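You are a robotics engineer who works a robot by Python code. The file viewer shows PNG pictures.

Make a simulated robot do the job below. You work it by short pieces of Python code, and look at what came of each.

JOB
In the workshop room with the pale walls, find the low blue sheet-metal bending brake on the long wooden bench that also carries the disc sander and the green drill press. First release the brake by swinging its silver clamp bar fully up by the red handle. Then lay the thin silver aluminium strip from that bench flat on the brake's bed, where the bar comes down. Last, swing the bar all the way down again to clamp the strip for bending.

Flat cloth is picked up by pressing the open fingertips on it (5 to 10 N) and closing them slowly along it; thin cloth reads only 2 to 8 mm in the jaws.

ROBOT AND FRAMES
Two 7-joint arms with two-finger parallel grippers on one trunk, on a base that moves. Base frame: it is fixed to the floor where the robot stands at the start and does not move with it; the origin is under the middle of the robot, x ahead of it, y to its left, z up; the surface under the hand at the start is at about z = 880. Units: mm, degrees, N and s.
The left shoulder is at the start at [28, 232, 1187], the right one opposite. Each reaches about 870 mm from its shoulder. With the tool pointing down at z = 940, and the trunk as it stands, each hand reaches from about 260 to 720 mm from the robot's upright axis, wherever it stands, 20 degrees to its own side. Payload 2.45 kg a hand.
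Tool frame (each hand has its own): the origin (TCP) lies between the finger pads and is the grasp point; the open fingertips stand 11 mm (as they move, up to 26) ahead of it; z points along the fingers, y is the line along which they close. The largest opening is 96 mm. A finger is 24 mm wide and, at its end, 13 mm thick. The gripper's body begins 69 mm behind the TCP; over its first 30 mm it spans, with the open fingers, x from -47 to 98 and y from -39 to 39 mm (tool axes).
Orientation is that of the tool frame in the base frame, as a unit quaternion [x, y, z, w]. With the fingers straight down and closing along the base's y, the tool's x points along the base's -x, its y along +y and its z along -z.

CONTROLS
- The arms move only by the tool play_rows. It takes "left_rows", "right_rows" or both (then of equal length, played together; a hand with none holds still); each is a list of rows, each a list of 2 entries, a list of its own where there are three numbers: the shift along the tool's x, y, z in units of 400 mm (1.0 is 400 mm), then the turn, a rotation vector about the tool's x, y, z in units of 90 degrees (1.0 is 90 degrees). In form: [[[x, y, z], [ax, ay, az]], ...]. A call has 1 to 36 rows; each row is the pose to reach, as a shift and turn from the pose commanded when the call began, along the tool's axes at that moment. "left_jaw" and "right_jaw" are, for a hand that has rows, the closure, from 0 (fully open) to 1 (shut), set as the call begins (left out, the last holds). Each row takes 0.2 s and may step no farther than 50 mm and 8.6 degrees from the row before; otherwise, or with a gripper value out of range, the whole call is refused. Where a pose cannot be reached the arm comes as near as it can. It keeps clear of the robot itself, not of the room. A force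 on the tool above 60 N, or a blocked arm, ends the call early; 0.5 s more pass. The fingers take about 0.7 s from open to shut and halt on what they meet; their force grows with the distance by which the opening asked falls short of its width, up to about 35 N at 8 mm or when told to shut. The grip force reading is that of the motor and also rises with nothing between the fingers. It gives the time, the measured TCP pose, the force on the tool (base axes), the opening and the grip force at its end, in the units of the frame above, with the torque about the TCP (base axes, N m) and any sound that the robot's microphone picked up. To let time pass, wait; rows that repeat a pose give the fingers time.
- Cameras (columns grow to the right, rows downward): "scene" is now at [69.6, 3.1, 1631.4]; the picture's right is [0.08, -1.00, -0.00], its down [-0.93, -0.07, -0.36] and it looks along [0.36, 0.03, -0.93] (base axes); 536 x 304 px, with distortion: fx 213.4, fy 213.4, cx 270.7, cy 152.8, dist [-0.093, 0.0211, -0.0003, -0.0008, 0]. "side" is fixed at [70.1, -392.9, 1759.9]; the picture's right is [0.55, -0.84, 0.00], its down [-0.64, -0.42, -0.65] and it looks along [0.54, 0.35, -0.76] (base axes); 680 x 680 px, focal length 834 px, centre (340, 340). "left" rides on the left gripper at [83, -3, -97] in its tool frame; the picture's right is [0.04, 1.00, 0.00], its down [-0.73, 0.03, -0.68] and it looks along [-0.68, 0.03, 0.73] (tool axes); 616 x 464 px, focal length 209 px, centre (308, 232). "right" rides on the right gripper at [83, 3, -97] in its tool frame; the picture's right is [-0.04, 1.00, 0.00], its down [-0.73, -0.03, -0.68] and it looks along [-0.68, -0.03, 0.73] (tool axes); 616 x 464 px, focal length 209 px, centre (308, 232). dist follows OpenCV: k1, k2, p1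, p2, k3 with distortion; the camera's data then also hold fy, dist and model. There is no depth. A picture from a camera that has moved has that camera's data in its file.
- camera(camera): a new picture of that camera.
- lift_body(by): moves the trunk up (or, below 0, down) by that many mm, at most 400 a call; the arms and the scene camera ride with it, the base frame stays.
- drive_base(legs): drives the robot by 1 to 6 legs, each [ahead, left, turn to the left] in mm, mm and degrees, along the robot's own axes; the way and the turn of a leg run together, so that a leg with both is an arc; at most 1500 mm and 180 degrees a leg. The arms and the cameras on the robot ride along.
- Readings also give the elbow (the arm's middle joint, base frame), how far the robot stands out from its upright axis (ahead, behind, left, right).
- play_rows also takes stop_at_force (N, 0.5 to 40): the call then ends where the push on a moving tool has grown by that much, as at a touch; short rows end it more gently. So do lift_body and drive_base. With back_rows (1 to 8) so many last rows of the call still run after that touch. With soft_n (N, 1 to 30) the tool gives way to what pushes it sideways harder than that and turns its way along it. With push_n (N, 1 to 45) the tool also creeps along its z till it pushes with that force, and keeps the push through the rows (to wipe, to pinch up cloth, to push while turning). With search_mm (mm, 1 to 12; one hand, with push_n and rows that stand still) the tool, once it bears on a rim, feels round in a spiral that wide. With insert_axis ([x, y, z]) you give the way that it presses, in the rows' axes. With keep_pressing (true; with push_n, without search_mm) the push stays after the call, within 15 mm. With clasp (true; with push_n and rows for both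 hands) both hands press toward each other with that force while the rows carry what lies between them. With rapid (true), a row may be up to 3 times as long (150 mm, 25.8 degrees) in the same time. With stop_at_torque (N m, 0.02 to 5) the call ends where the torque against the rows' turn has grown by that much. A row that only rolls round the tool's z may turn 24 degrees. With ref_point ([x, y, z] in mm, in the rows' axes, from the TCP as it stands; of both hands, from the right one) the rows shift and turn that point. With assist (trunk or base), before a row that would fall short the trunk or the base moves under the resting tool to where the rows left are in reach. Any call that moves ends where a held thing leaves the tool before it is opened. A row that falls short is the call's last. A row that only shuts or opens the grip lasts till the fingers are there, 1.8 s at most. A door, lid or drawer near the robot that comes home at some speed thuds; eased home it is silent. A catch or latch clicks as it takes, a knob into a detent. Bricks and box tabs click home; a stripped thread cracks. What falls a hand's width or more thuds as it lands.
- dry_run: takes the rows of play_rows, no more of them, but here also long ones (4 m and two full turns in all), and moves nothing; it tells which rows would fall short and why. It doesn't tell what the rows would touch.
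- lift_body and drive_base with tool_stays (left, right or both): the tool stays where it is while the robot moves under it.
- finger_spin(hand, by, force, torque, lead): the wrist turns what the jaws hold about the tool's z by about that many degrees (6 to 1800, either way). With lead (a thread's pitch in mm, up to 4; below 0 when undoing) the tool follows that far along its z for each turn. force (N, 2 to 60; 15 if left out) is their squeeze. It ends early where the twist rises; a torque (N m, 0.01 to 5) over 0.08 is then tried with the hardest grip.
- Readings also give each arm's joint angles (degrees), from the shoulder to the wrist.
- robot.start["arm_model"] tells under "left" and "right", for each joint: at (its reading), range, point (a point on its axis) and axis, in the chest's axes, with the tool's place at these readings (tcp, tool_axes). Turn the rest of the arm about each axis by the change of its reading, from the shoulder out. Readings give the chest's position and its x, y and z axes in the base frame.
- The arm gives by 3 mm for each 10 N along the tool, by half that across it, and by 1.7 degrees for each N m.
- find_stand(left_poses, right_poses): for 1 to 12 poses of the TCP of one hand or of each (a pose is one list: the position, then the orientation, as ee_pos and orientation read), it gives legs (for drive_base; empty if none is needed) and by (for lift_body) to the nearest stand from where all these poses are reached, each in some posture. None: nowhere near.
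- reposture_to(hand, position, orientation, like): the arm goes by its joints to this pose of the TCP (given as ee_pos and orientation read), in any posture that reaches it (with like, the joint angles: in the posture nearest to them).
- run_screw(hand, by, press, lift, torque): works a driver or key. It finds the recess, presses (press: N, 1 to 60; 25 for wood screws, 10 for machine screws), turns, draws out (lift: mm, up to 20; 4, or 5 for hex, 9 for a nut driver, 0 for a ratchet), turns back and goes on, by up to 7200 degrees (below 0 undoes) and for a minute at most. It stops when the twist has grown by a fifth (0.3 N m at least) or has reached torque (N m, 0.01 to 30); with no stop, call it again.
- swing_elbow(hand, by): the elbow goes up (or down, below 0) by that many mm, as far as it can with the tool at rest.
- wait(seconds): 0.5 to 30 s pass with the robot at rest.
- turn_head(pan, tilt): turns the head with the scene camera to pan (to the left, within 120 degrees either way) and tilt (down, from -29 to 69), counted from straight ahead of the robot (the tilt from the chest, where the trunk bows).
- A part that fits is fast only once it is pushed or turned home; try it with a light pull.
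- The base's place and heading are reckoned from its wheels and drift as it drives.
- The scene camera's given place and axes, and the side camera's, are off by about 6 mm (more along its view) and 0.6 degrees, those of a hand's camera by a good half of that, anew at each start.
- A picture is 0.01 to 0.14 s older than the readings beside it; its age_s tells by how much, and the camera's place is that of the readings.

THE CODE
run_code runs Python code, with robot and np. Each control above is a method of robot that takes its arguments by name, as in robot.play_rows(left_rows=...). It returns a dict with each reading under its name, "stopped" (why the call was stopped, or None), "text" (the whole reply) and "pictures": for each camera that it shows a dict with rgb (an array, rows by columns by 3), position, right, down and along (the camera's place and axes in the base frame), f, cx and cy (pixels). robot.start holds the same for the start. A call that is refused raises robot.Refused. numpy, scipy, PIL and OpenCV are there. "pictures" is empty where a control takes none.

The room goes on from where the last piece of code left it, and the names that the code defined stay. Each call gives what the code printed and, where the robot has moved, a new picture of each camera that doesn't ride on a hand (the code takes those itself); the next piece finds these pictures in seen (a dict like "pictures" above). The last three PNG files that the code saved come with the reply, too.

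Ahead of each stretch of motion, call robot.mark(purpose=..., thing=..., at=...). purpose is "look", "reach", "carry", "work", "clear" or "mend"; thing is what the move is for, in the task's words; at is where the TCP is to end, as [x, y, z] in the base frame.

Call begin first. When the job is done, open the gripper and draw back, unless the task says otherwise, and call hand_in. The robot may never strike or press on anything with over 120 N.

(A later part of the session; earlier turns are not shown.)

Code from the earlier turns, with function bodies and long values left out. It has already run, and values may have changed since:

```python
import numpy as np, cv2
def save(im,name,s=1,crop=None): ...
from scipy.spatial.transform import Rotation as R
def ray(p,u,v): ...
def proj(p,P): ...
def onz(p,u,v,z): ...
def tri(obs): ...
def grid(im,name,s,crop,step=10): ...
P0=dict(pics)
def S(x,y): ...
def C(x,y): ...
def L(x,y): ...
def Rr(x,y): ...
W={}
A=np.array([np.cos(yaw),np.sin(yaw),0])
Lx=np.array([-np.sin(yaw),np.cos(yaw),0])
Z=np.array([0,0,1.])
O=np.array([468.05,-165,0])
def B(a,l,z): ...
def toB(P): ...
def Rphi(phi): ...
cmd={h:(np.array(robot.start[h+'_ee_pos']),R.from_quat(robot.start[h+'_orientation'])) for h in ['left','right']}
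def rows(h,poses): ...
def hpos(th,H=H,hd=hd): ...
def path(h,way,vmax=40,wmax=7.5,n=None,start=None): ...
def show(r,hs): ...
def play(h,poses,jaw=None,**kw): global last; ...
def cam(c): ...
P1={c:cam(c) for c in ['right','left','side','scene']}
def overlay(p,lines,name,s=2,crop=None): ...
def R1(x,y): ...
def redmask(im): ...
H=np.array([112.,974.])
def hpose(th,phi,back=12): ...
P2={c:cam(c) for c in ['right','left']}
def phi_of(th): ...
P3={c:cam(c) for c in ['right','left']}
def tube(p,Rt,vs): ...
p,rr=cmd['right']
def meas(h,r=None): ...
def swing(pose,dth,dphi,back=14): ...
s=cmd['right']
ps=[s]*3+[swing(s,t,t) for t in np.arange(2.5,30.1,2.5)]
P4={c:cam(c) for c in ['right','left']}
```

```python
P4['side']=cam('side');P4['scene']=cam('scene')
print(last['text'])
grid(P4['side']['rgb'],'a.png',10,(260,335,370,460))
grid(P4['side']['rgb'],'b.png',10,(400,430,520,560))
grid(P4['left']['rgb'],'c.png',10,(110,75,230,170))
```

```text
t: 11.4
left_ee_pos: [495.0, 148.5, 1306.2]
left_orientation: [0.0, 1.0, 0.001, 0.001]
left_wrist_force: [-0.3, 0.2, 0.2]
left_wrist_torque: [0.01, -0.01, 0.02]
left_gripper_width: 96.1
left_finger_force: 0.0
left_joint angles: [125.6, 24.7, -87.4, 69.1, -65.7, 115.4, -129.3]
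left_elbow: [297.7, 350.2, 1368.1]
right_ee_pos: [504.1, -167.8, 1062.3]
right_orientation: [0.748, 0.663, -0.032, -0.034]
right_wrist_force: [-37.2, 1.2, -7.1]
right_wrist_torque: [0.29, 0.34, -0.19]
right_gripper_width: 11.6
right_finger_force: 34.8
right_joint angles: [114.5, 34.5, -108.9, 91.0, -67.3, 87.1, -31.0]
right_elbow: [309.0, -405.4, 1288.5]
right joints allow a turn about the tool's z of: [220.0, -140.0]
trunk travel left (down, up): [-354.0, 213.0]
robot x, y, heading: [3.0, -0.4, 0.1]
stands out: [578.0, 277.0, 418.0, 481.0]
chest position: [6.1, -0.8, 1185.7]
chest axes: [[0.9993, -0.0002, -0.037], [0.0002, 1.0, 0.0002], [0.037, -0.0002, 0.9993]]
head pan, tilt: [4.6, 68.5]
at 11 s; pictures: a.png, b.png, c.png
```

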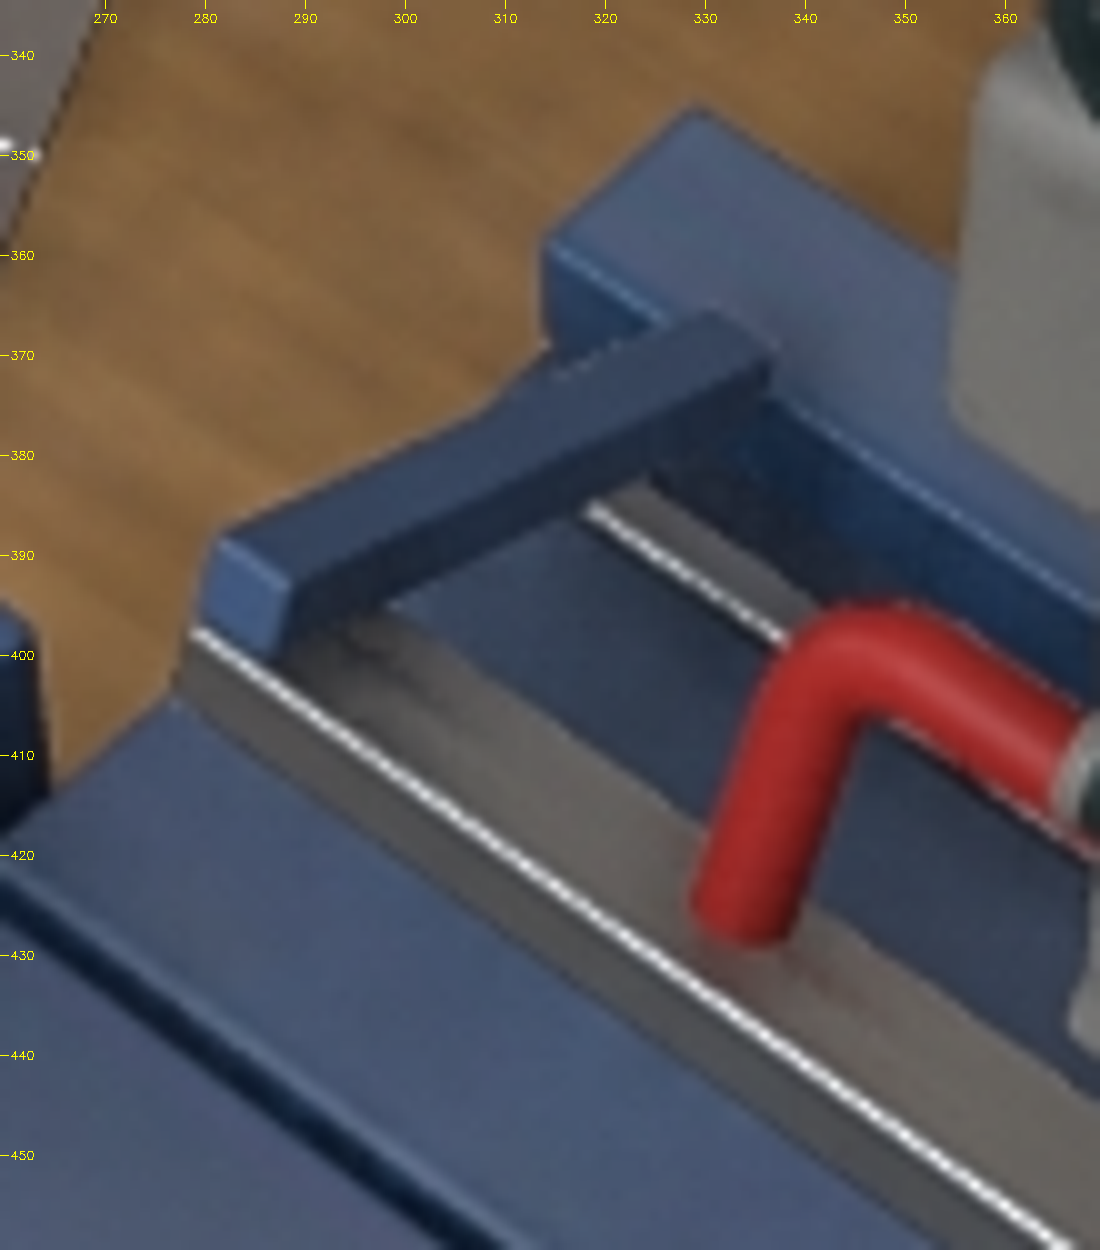

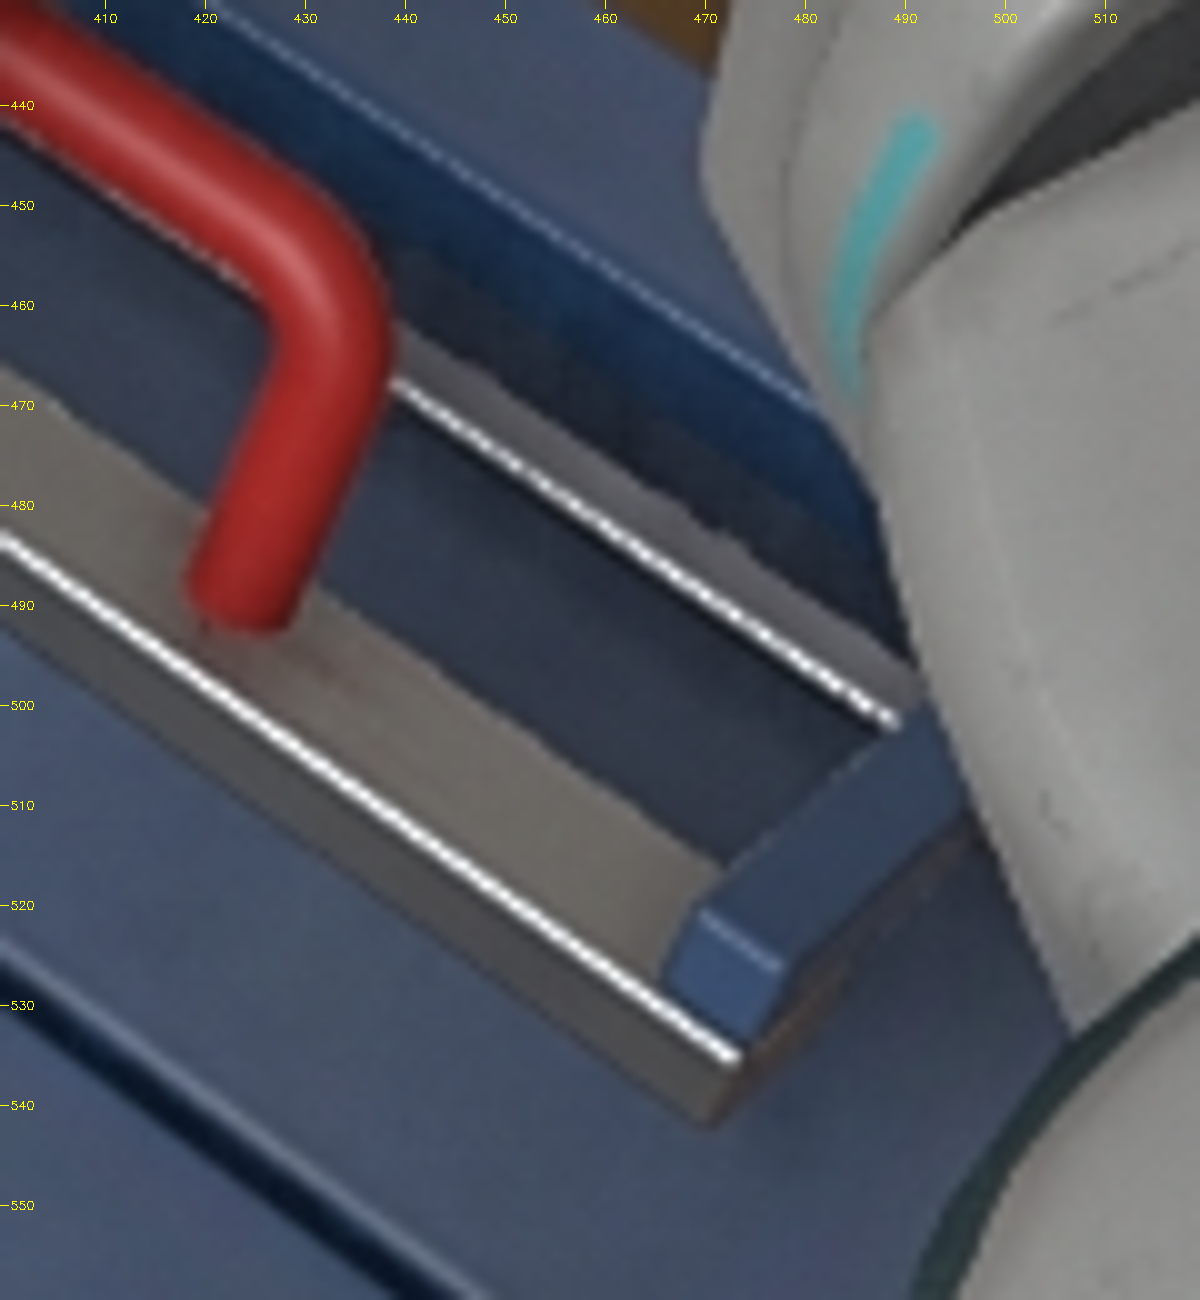

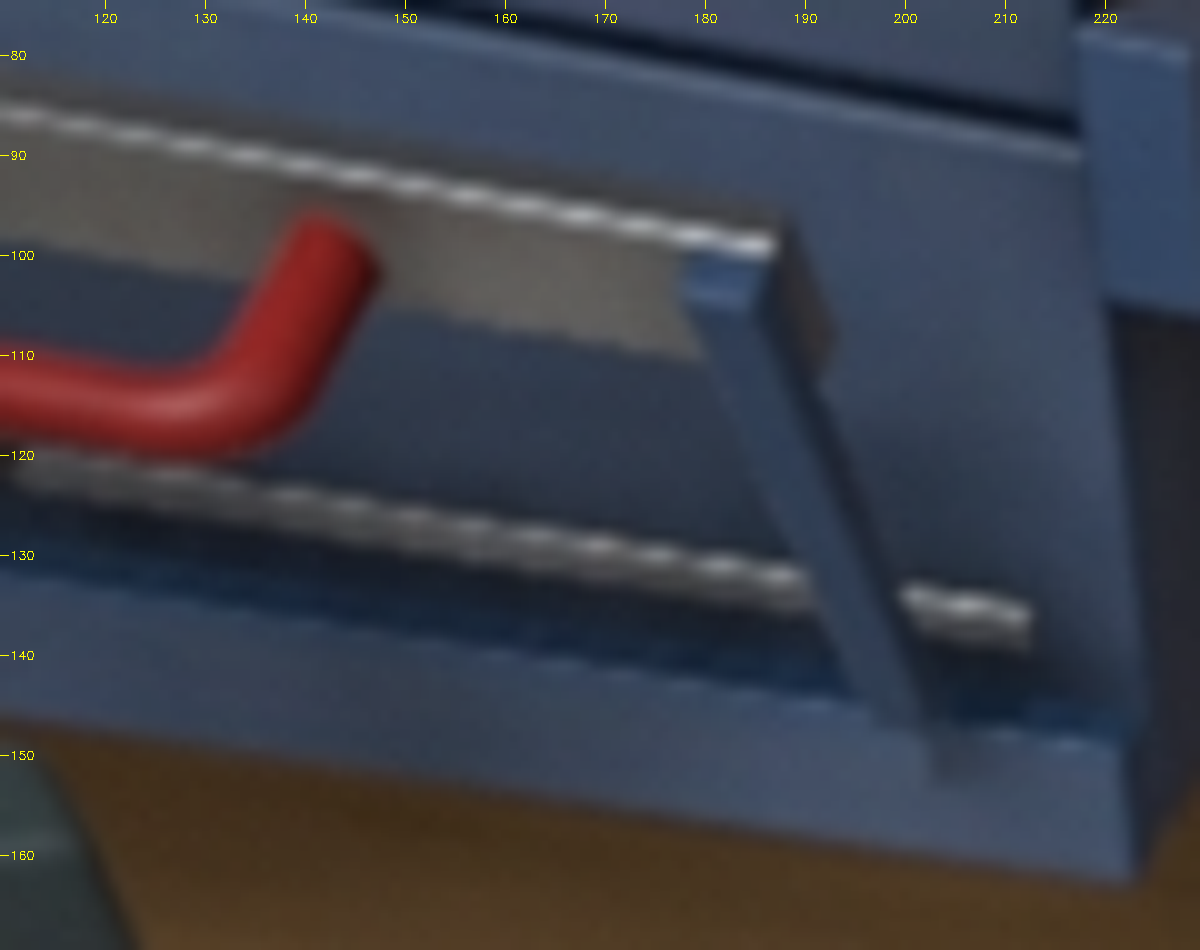

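```python
def onl(p,u,v,l):
    o,d=ray(p,u,v); t=(l-(o-O)@Lx)/(d@Lx); return toB(o+t*d)
sd=P0['side']
def a_(x,y): return 260+x/10,335+y/10
prs=[(a_(193,826),a_(219,539),984),(a_(260,874),a_(290,587),984),(a_(705,352),a_(706,310),984),(a_(772,400),a_(772,355),984),(a_(197,892),a_(194,632),974),
((440+20.0,470+79.2),(400+70.0,430+91.1),984),((440+28.2,470+84.7),(400+78.4,430+96.6),984),((440+26.8,470+89.9),(400+73.8,430+105.9),974)]
X=[];Y=[]
for p,q,z in prs:
    b=toB(onz(sd,*p,z)); c=onl(sd,*q,b[1]); print(b,c); X.append(b[[0,2]]);Y.append(c[[0,2]])
def fitrot(X,Y):
    X=np.array(X);Y=np.array(Y); x=X[:,0]+1j*X[:,1]; y=Y[:,0]+1j*Y[:,1]
    w=np.sum((y-y.mean())*np.conj(x-x.mean())); w/=abs(w); c=(y.mean()-w*x.mean())/(1-w)
    return -np.degrees(np.angle(w)),c,np.abs(y-(c+w*(x-c))).round(1)
print(fitrot(X,Y))
for b in (12,14):
    print(toB(s[0]+b*s[1].apply([0,0,1])),toB(meas('right')[0]+b*meas('right')[1].apply([0,0,1])),toB(cmd['right'][0]+b*cmd['right'][1].apply([0,0,1])))
```

```text
[  7.  130.7 984. ] [  15.   130.7 1029.7]
[  7.  120.4 984. ] [  15.2  120.4 1029.6]
[ 96.5 130.8 984. ] [ 96.7 130.8 991.8]
[ 96.1 120.1 984. ] [ 96.2 120.1 992.5]
[  5.4 129.3 974. ] [   8.7  129.3 1020.3]
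[   5.7 -118.5  984. ] [  13.8 -118.5 1030.9]
[   6.1 -128.3  984. ] [  13.4 -128.3 1032.3]
[   5.3 -128.5  974. ] [   7.4 -128.5 1022.4]
(np.float64(24.951018687297005), np.complex128(115.00972079496353+989.5568484515894j), array([0.5, 0.7, 1. , 0.7, 1.4, 0.4, 1.9, 1.7]))
[1.6000e+01 6.0000e-01 1.0126e+03] [  35.     1.6 1050.4] [4.8100e+01 6.0000e-01 1.0554e+03]
[1.6900e+01 6.0000e-01 1.0108e+03] [  34.8    1.6 1048.4] [4.8000e+01 6.0000e-01 1.0534e+03]
at 11 s; pictures: none, as the robot has not moved
```

```python
H=np.array([114.,989.]); RAD=100.3; BK=12
def hp(al,phi,rad=None,back=None,l=1.0):
    rad=rad or RAD; back=BK if back is None else back
    t=np.radians(al); r=Rphi(phi); return B(H[0]-rad*np.cos(t),l,H[1]+rad*np.sin(t))-back*r.apply([0,0,1]),r
def state():
    p,r=meas('right'); q=toB(p+BK*r.apply([0,0,1])); d=np.array([H[0]-q[0],q[2]-H[1]]); al=np.arctan2(d[1],d[0])
    F=np.array(last.get('right_mean force',last['right_wrist_force'])); t=np.sin(al)*A+np.cos(al)*Z; n=-np.cos(al)*A+np.sin(al)*Z
    print('handle',q,'alpha',np.degrees(al).round(1),'r',np.linalg.norm(d).round(1),'Ft',(F@t).round(1),'Fr',(F@n).round(1))
state()
r=play('right',[hp(46,4,96),hp(47.5,4.3,99),hp(49.5,4.6)])
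state()
```

```text
handle [  35.     1.6 1050.4] alpha 37.9 r 100.1 Ft -28.4 Fr 24.9
t 12.3 stopped None
right [508.9, -169.8, 1068.6] [4.1100e+01 2.0000e-01 1.0686e+03] F [-27.7, 0.8, -12.5] T [0.01, 0.3, -0.15] w 11.4 35.2 q [114.8, 33.7, -108.4, 89.0, -66.3, 88.8, -31.9] elbow [309.4, -398.8, 1293.1]
right joints allow a turn about the tool's z of [220.0, -140.0]
err [-8.7  0.3 -8.6] 1.63
handle [3.9800e+01 1.0000e-01 1.0567e+03] alpha 42.4 r 100.4 Ft -27.8 Fr 12.0
at 12 s; pictures: scene, side
```

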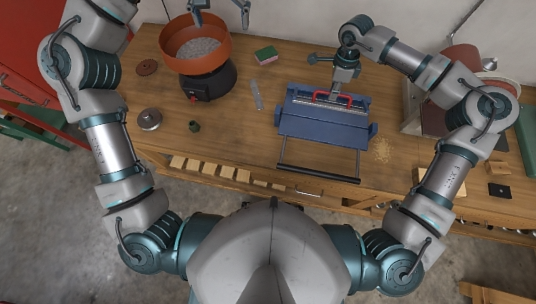

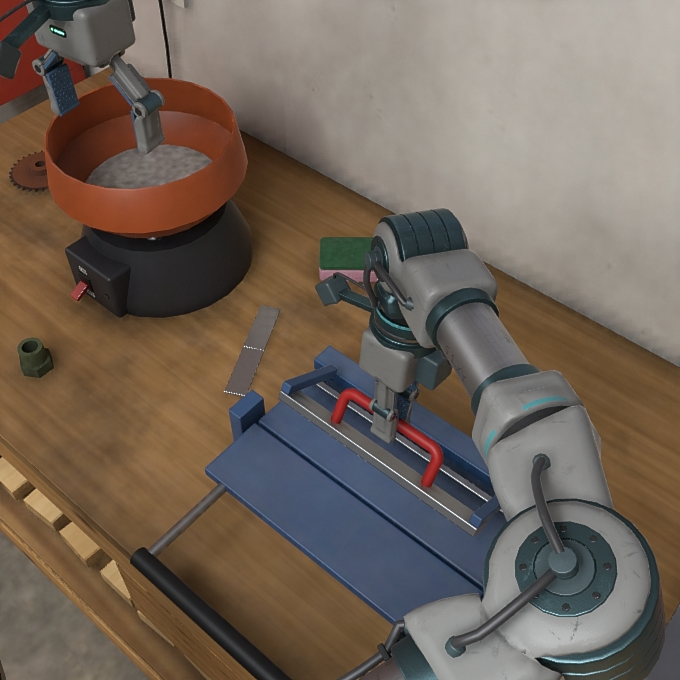

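```python
als=np.arange(51.5,112,2.0)
ps=[hp(a,4.6+(a-49.5)*0.16,101) for a in als]
print(robot.dry_run(right_rows=rows('right',ps))['text'])
r=play('right',ps,stop_at_force=14)
state()
P5={c:cam(c) for c in ['right','left']}
grid(P5['right']['rgb'],'a.png',2,(0,0,616,464),50)
grid(P5['left']['rgb'],'b.png',4,(0,0,320,240),20)
print(tube(P5['right'],meas('right')[1],range(140,190,8)))
```

```text
every row is in reach
t 16.5 stopped stopped in row 19 (right hand): the force on the tool changed by as much as was asked; the commanded pose now lies on the row's line, as far along as the tool got
right [565.3, -175.4, 1100.5] [  97.8    1.5 1100.5] F [-6.0, -2.8, 3.6] T [-0.02, 0.23, -0.04] w 11.5 34.9 q [112.5, 24.9, -106.5, 65.2, -62.7, 99.3, -44.1] elbow [333.6, -349.6, 1288.7]
right joints allow a turn about the tool's z of [230.0, -130.0]
stopped in row 19 (right hand) the force on the tool changed by as much as was asked; the commanded pose now lies on the row's line, as far along as the tool got
err [-55.7   7.4   5.9] 3.27
handle [  95.4    1.4 1088.7] alpha 79.4 r 101.4 Ft -4.9 Fr 4.6
[18.  18.2 17.8 17.7 17.3 18.3 12.8]
at 16 s; pictures: scene, side, a.png, b.png
```

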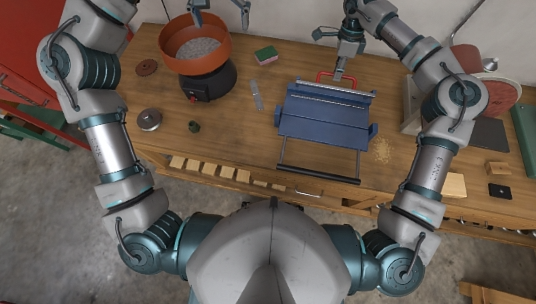

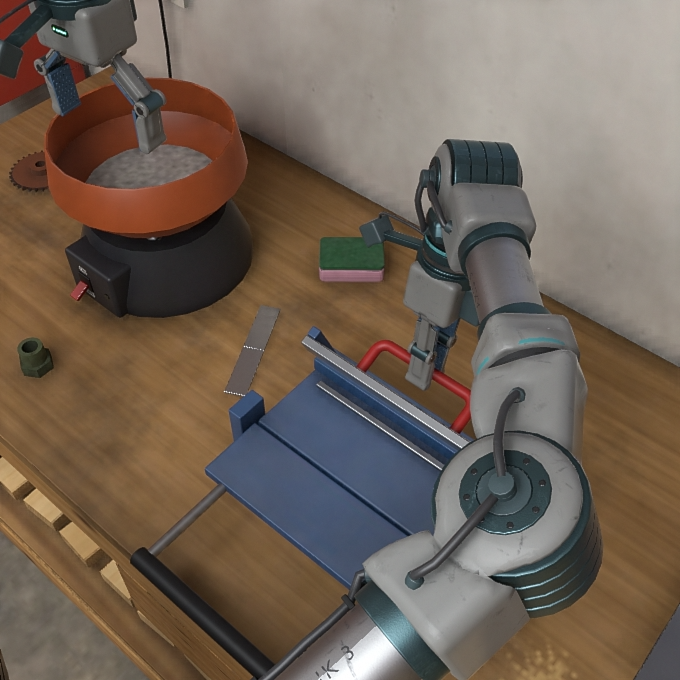

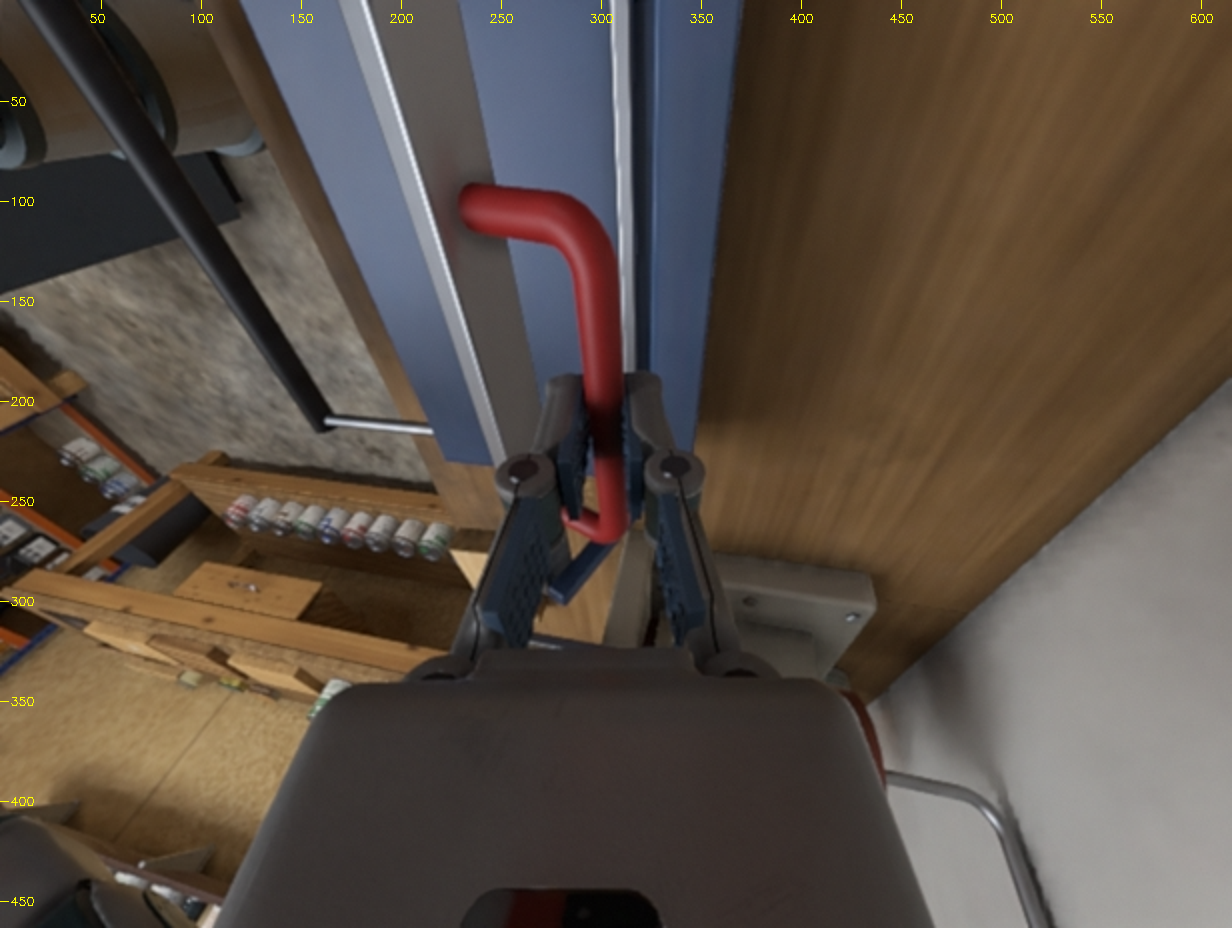

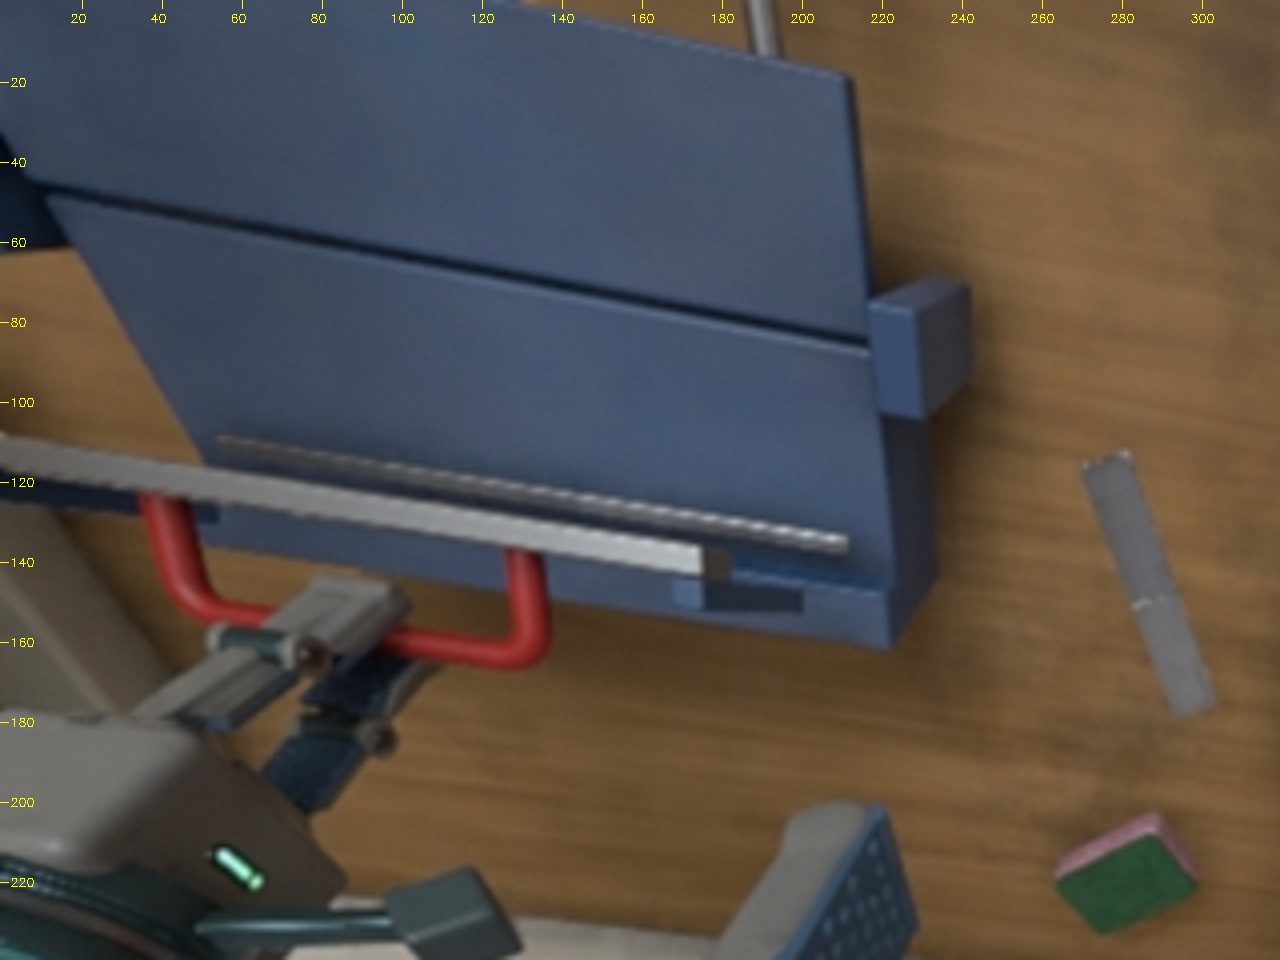

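```python
P5['side']=cam('side')
grid(P5['side']['rgb'],'a.png',10,(285,310,405,420))
Q=np.array([(16,1012.6),(35,1050.4),(94.2,1082.8)])
sol=np.linalg.solve(np.c_[2*Q,np.ones(3)],(Q**2).sum(1)); print(sol[:2],np.sqrt(sol[2]+sol[:2]@sol[:2]))
```

```text
[105.93848202 991.06795877] 92.48004837943172
at 16 s; pictures: a.png
```

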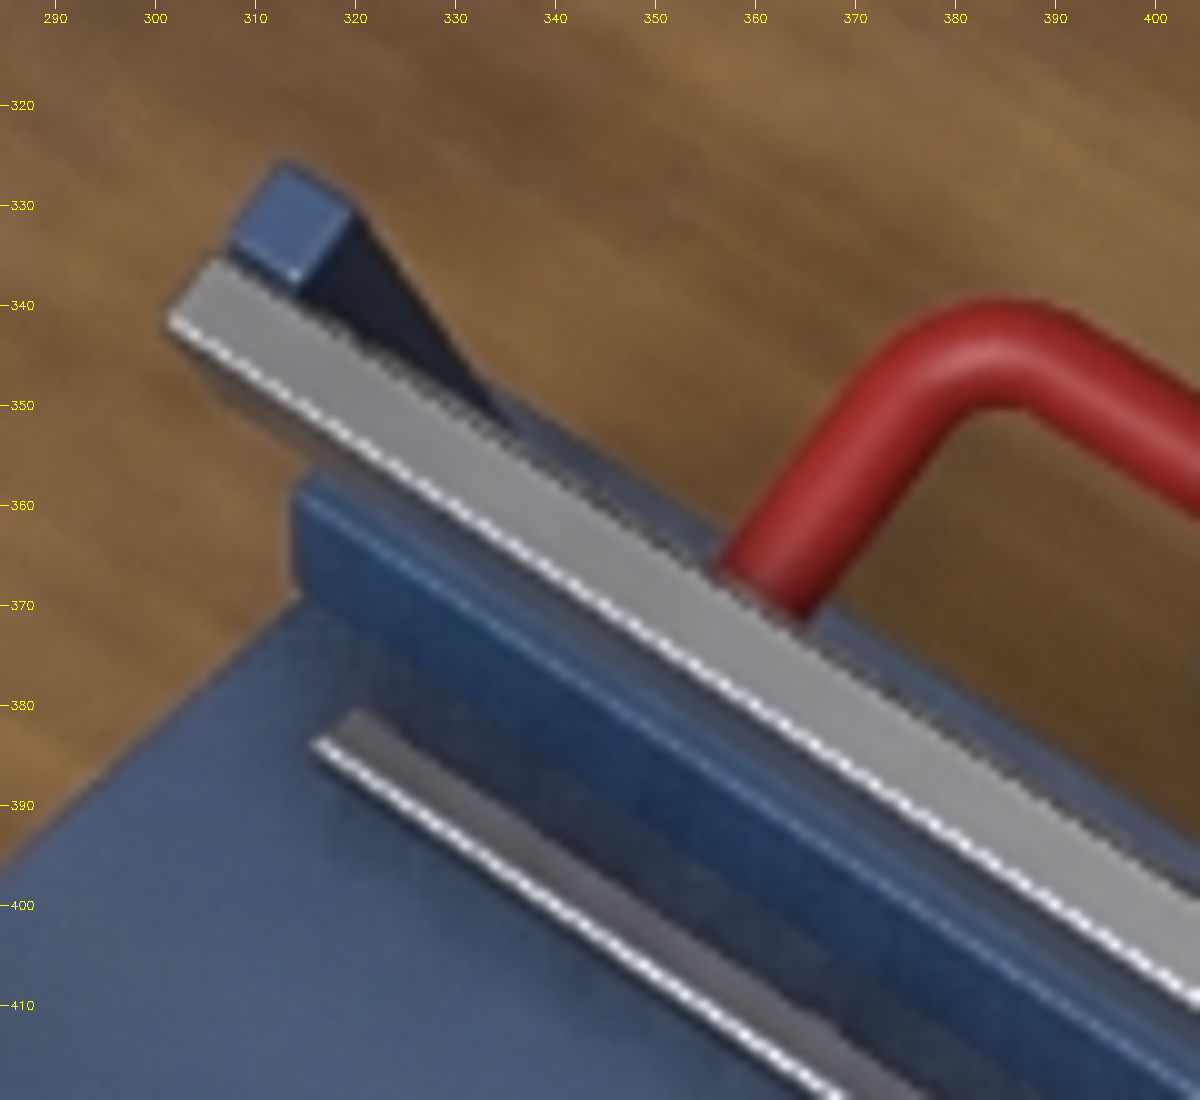

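```python
def c_(x,y): return 285+x/10,310+y/10
X=[(7,984),(7,984),(5.4,974)]
Y=[onl(sd,*c_(284,158),130.7)[[0,2]],onl(sd,*c_(359,207),120.4)[[0,2]],onl(sd,*c_(214,257),129.8)[[0,2]]]
print(Y,onl(sd,*c_(166,317),129.8))
# handle corner (axis intersection) before / after
hb=onl(sd,*a_(718,935),61); ha=onl(sd,*c_(975,315),61); hm=onl(sd,*a_(845,610),61); print(hb,hm,ha)
print(fitrot(X+[hb[[0,2]]],Y+[ha[[0,2]]]))
for Q in (np.array([(7,984),(15.1,1029.7),(Y[0]+Y[1])/2]),np.array([hb,hm,ha])[:,[0,2]]):
    sol=np.linalg.solve(np.c_[2*Q,np.ones(3)],(Q**2).sum(1)); print(sol[:2],np.sqrt(sol[2]+sol[:2]@sol[:2]))
print(toB(tri([(sd,*c_(284,158)),(P5['left'],702/4,610/4)])[0]), toB(tri([(sd,*a_(219,539)),(P4['left'],185.3,105.3)])[0]),toB(tri([(sd,*a_(193,826)),(P0['left'],785/4,357/4)])[0]))
```

```text
[array([  69.4, 1087.1]), array([  69.8, 1086.3]), array([  56.8, 1082.6])] [  49.   129.8 1079.7]
[  17.4   61.  1016.1] [  38.5   61.  1052.9] [ 101.2   61.  1085.2]
(np.float64(72.24113126556585), np.complex128(107.37066517025517+992.8089468537343j), array([1.7, 1.5, 2.2, 1. ]))
[115.39902782 988.35487691] 108.48647005819845
[112.67343111 985.92216314] 99.93862372856546
[  66.7  127.7 1092.3] [  12.6  127.6 1035.2] [  4.2 129.4 986.8]
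at 16 s; pictures: none, as the robot has not moved
```

```python
H=np.array([110.,989.]); RAD=95.2; BK=18
state()
als=np.arange(82,116,1.5)
ps=[hp(a,min(11.3+(a-80.5)*0.33,21),RAD,max(13,18-(a-80.5)*0.7)) for a in als]
print(robot.dry_run(right_rows=rows('right',ps))['text'])
r=play('right',ps,stop_at_force=36)
state()
P6={c:cam(c) for c in ['right','left','side']}
grid(P6['right']['rgb'],'a.png',2,(0,0,616,464),50)
grid(P6['side']['rgb'],'b.png',10,(285,290,405,400))
print(tube(P6['right'],meas('right')[1],range(140,190,8)))
```

```text
handle [  94.3    1.3 1082.9] alpha 80.5 r 95.2 Ft -4.9 Fr 4.5
right hand would fall short: row 21, 22, 23 (row 21: joint 6 at its end (1 is at the shoulder); short by 5.0 mm and 0.0 degrees; no clear posture reaches the last pose from here; it does with the base 100.0 mm ahead and 0.0 to the left; it does with the tool turned by [17.0, -23.0, -7.0] degrees about the base axes; with assist the robot looks for a place from which the rows are in reach)
t 20.3 stopped stopped in row 17 (right hand): the force on the tool changed by as much as was asked; the commanded pose now lies on the row's line, as far along as the tool got
right [590.6, -179.0, 1101.2] [1.2330e+02 1.0000e+00 1.1012e+03] F [-18.2, -1.6, 9.1] T [0.01, 0.37, -0.21] w 11.5 35.0 q [107.3, 14.1, -106.1, 39.3, -60.9, 110.6, -56.8] elbow [360.9, -285.1, 1267.4]
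right joints allow a turn about the tool's z of [240.0, -110.0]
stopped in row 17 (right hand) the force on the tool changed by as much as was asked; the commanded pose now lies on the row's line, as far along as the tool got
err [-31.3   3.9  13.8] 1.23
handle [1.1720e+02 9.0000e-01 1.0843e+03] alpha 94.3 r 95.6 Ft -18.5 Fr 7.7
[19.1 16.9 17.1 16.7 16.  16.1 10.5]
at 20 s; pictures: scene, side, a.png, b.png
```

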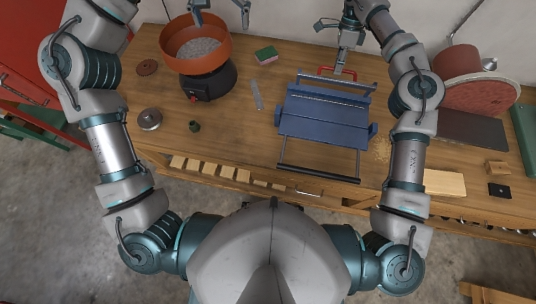

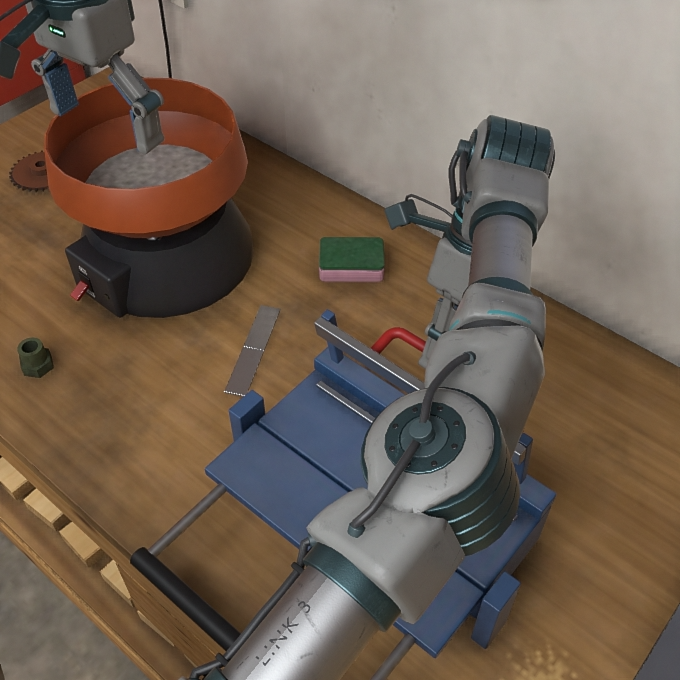

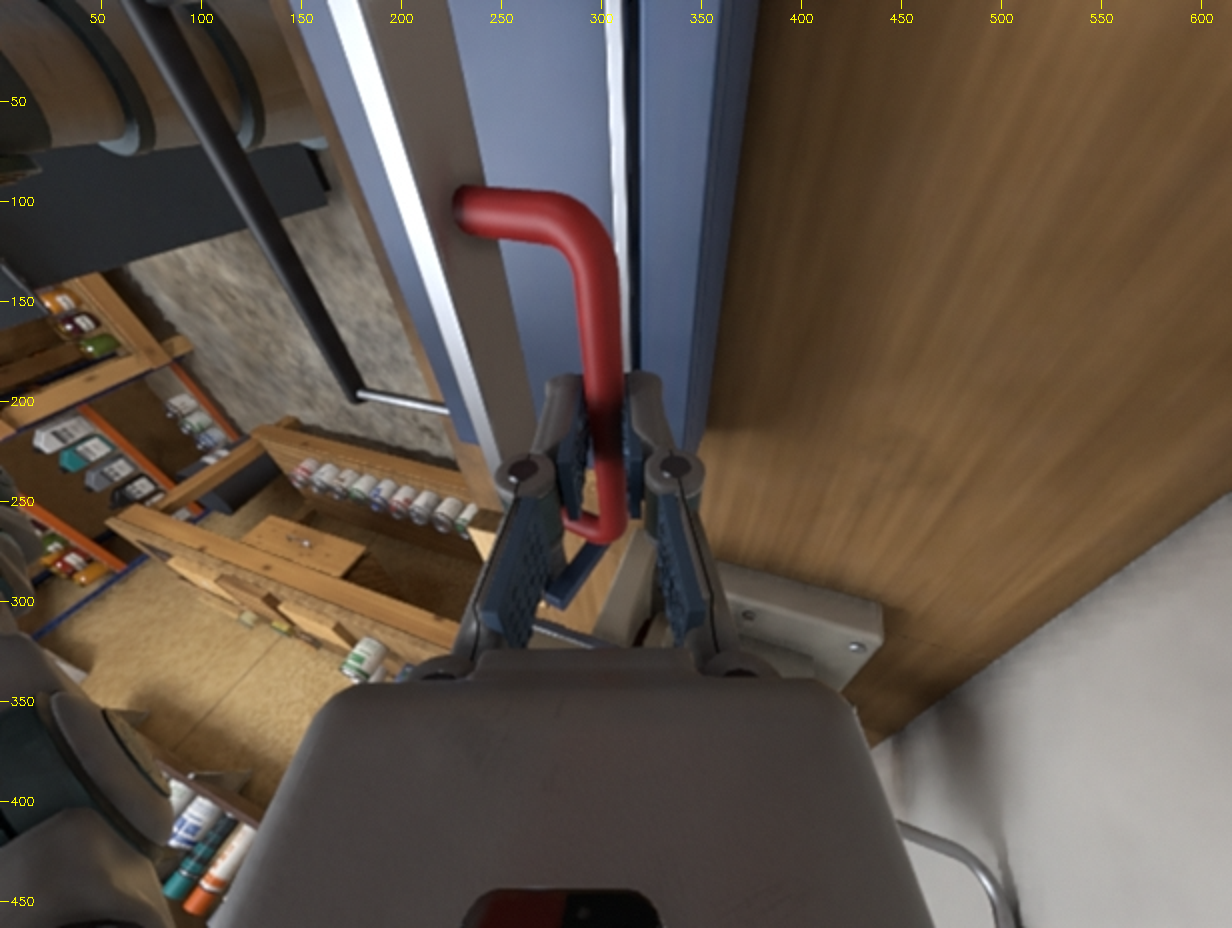

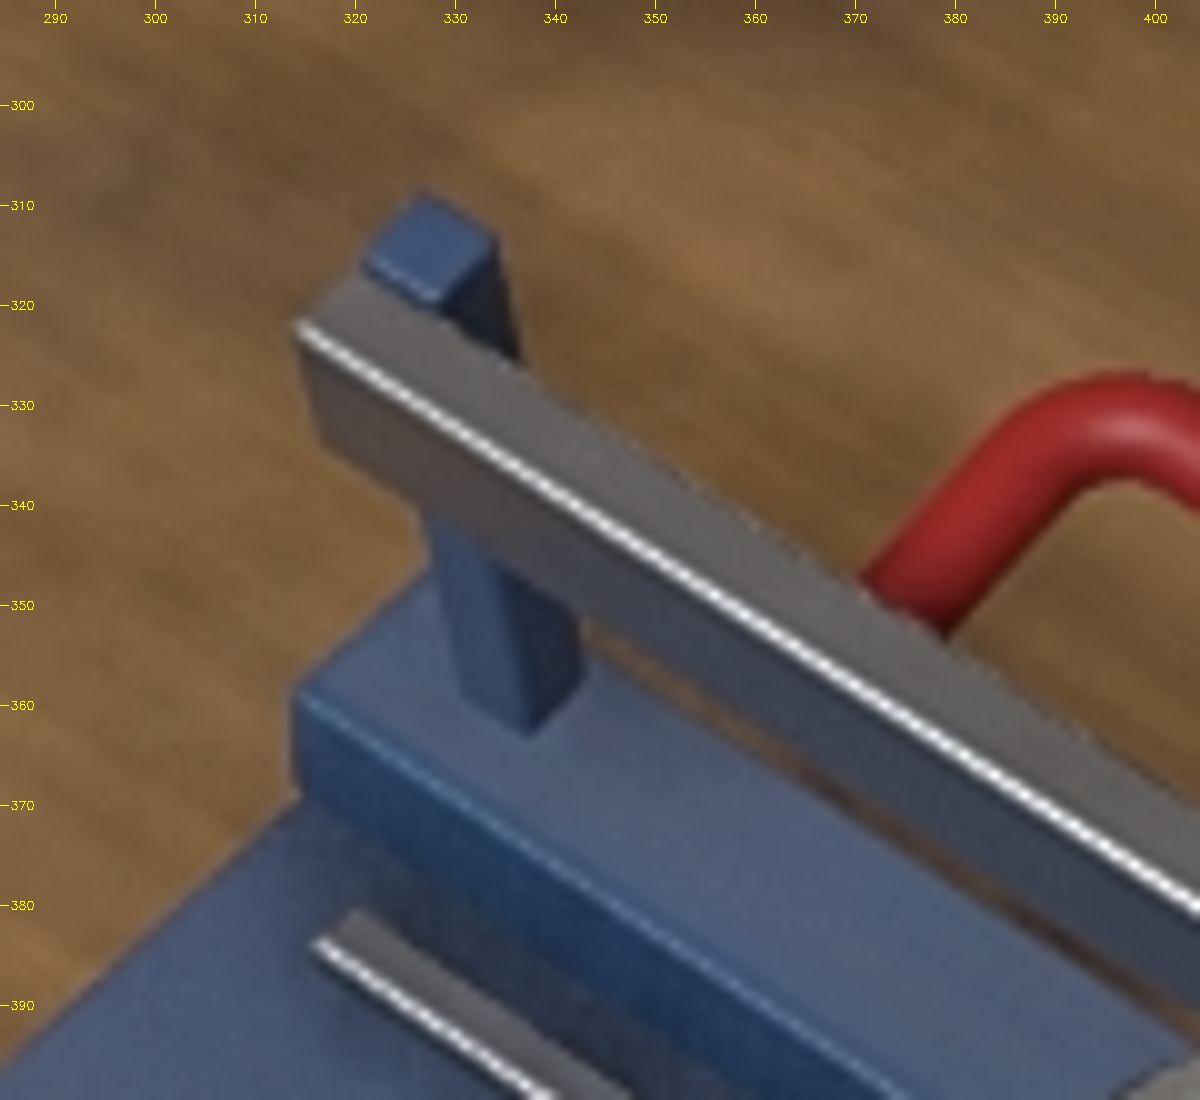

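```python
def d_(x,y): return 285+x/10,290+y/10
Y6=[onl(sd,*d_(425,190),130.7),onl(sd,*d_(497,236),120.4),onl(sd,*d_(354,274),129.8)]
print(Y6,onl(sd,*d_(588,680),120.4),onl(sd,*d_(528,742),120.4),onl(sd,*d_(434,305),120.4))
Q=np.array([(7,984),(15.1,1029.7),(69.6,1086.7),(Y6[0]+Y6[1])[[0,2]]/2])
sol=np.linalg.lstsq(np.c_[2*Q,np.ones(4)],(Q**2).sum(1),rcond=None)[0]; print(sol[:2],np.degrees(np.arctan2(Q[:,1]-sol[1],sol[0]-Q[:,0])))
Sc=np.mean([W[k] for k in ['strip near L','strip near R','strip far L','strip far R']],0)
dd=W['strip far L']+W['strip far R']-W['strip near L']-W['strip near R']; sa=np.degrees(np.arctan2(dd[1],dd[0])); print(Sc,sa,np.linalg.norm(dd)/2)
def Rdown(a): return R.from_euler('z',a,degrees=True)*R.from_quat([0,1,0,0])
for ang in (-7,83):
    ps=[(Sc+[0,0,120],Rdown(sa)),(Sc+[0,0,22],Rdown(sa)),(Sc+[0,0,170],Rdown(sa)),(B(15,0,1060),Rdown(ang)),(B(15,0,985),Rdown(ang))]
    print(robot.dry_run(left_rows=rows('left',ps))['text'])
# tumbler rim
print(tri([(P0['side'],46,150),(P0['scene'],162,55)]))
grid(P6['left']['rgb'],'a.png',2,(0,0,616,464),50)
```

```text
[array([  92.8,  130.7, 1094.3]), array([  92.7,  120.4, 1094.3]), array([  80. ,  129.8, 1092.2])] [ 108.5  120.4 1003.9] [  97.6  120.4 1002.6] [  82.3  120.4 1092.1]
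[115.05132344 988.52900885] [-2.40016759 22.38727293 65.15675035 78.09383863]
[620.3 108.1 881.3] 19.016206930959843 158.9925155471163
every row is in reach
every row is in reach
(array([ 622.6,  435.5, 1079.6]), [0.6, 0.6])
at 20 s; pictures: scene, side, a.png
```

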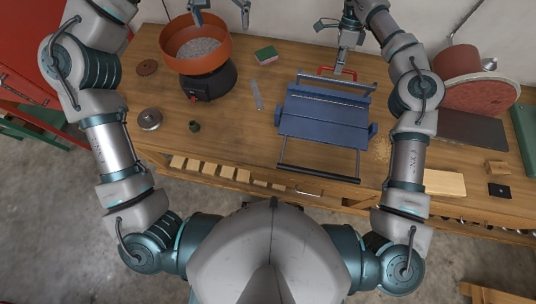

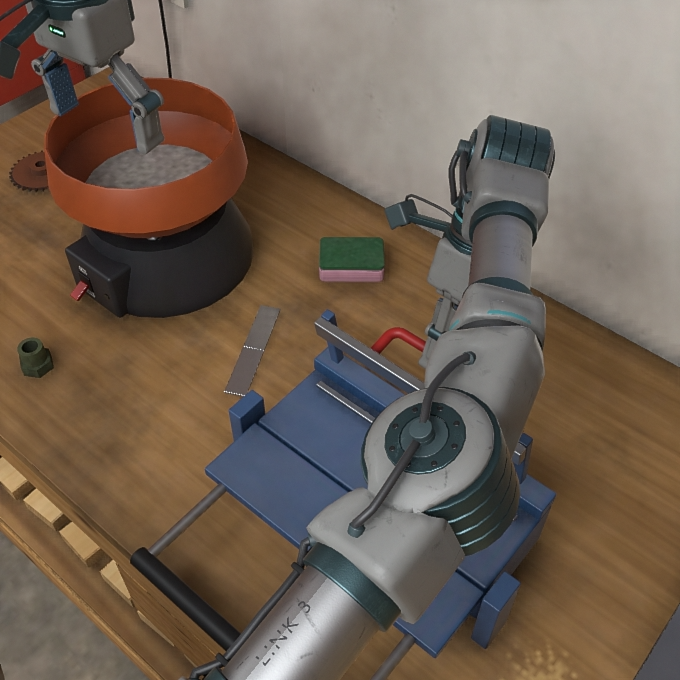

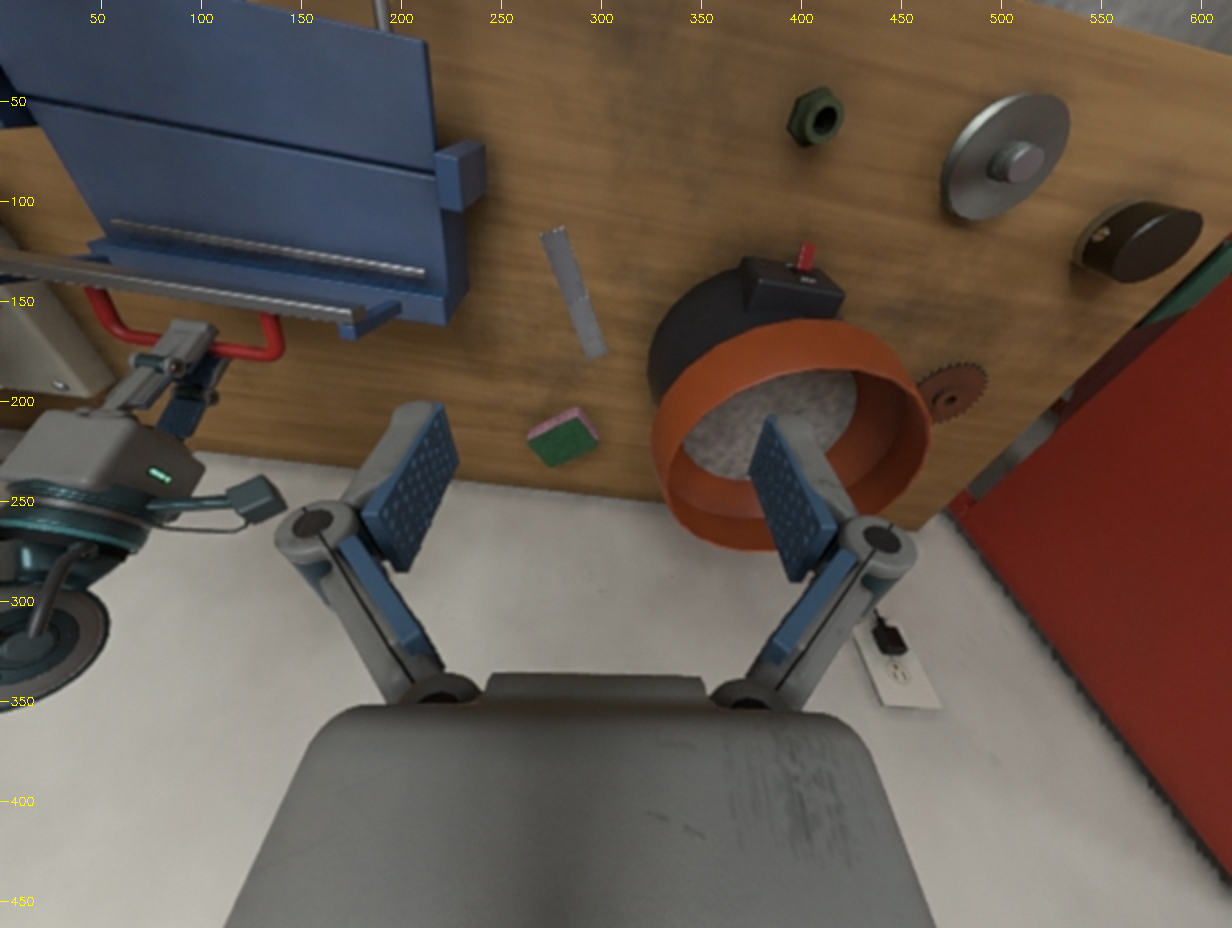

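```python
up_pose=meas('right')
def play2(pl,pr,lj=None,rj=None,**kw):
    global last
    a=dict(left_rows=rows('left',pl),right_rows=rows('right',pr))
    if lj is not None:a['left_jaw']=lj
    if rj is not None:a['right_jaw']=rj
    r=robot.play_rows(**a,**kw); last=r
    for h,ps in (('left',pl),('right',pr)):
        cmd[h]=meas(h) if r['stopped'] else ps[-1]
        print(h,'err',(meas(h)[0]-ps[-1][0]).round(1),np.degrees((meas(h)[1].inv()*ps[-1][1]).magnitude()).round(2))
    show(r,['left','right']); return r
p,rr=cmd['right']
park=(B(115,-210,1185),Rphi(0))
robot.mark(purpose='clear',thing='red handle of the clamp bar',at=park[0].tolist())
r=play('right',[(p,rr),(p,rr),(p-8*rr.apply([0,0,1]),rr),(p-28*rr.apply([0,0,1])-3*A,Rphi(17))],jaw=0.62)
cmd['right']=meas('right')
preL=(np.array([Sc[0],Sc[1],965.]),Rdown(sa))
pl=path('left',[(np.array([Sc[0]-15,Sc[1],1090.]),Rdown(sa-3)),preL],vmax=38)
pr=path('right',[(B(128,-20,1165),Rphi(10)),park],n=len(pl))
t=robot.dry_run(left_rows=rows('left',pl),right_rows=rows('right',pr))['text']; print(t)
if t.startswith('every') and not r['stopped']:
    robot.mark(purpose='reach',thing='aluminium strip',at=[Sc[0],Sc[1],904.])
    r=play2(pl,pr,lj=0.5)
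P7={c:cam(c) for c in ['right','left','side','scene']}
grid(P7['left']['rgb'],'a.png',2,(0,0,616,464),50)
grid(P7['side']['rgb'],'b.png',10,(285,290,405,400))
```

```text
t 23.7 stopped None
right [601.0, -179.0, 1121.4] [ 133.7    2.3 1121.4] F [0.7, 0.3, -0.1] T [0.03, 0.0, 0.0] w 35.8 0.0 q [110.1, 15.8, -105.2, 42.6, -62.0, 108.3, -56.2] elbow [350.2, -299.3, 1281.9]
right joints allow a turn about the tool's z of [240.0, -110.0]
err [ 3.9  0.6 -6.1] 1.73
every row is in reach
left err [-1.5  0.1  2.4] 0.23
right err [-0.2 -3.   0.5] 0.36
t 27.1 stopped None
left [618.8, 108.2, 967.4] [116.3 289.5 967.4] F [-0.1, 0.0, -0.3] T [0.04, 0.04, 0.0] w 48.0 0.1 q [99.5, 16.9, -106.2, 62.2, -77.4, 80.7, -117.7] elbow [363.3, 304.3, 1219.4]
right [556.4, -390.4, 1185.5] [ 115.2 -213.  1185.5] F [-0.5, -0.8, -0.8] T [-0.02, 0.02, -0.05] w 35.8 0.1 q [123.4, 46.6, -107.0, 66.9, -72.8, 103.7, -63.8] elbow [252.1, -460.8, 1310.5]
left joints allow a turn about the tool's z of [50.0, -300.0]
right joints allow a turn about the tool's z of [240.0, -110.0]
at 27 s; pictures: scene, side, a.png, b.png
```

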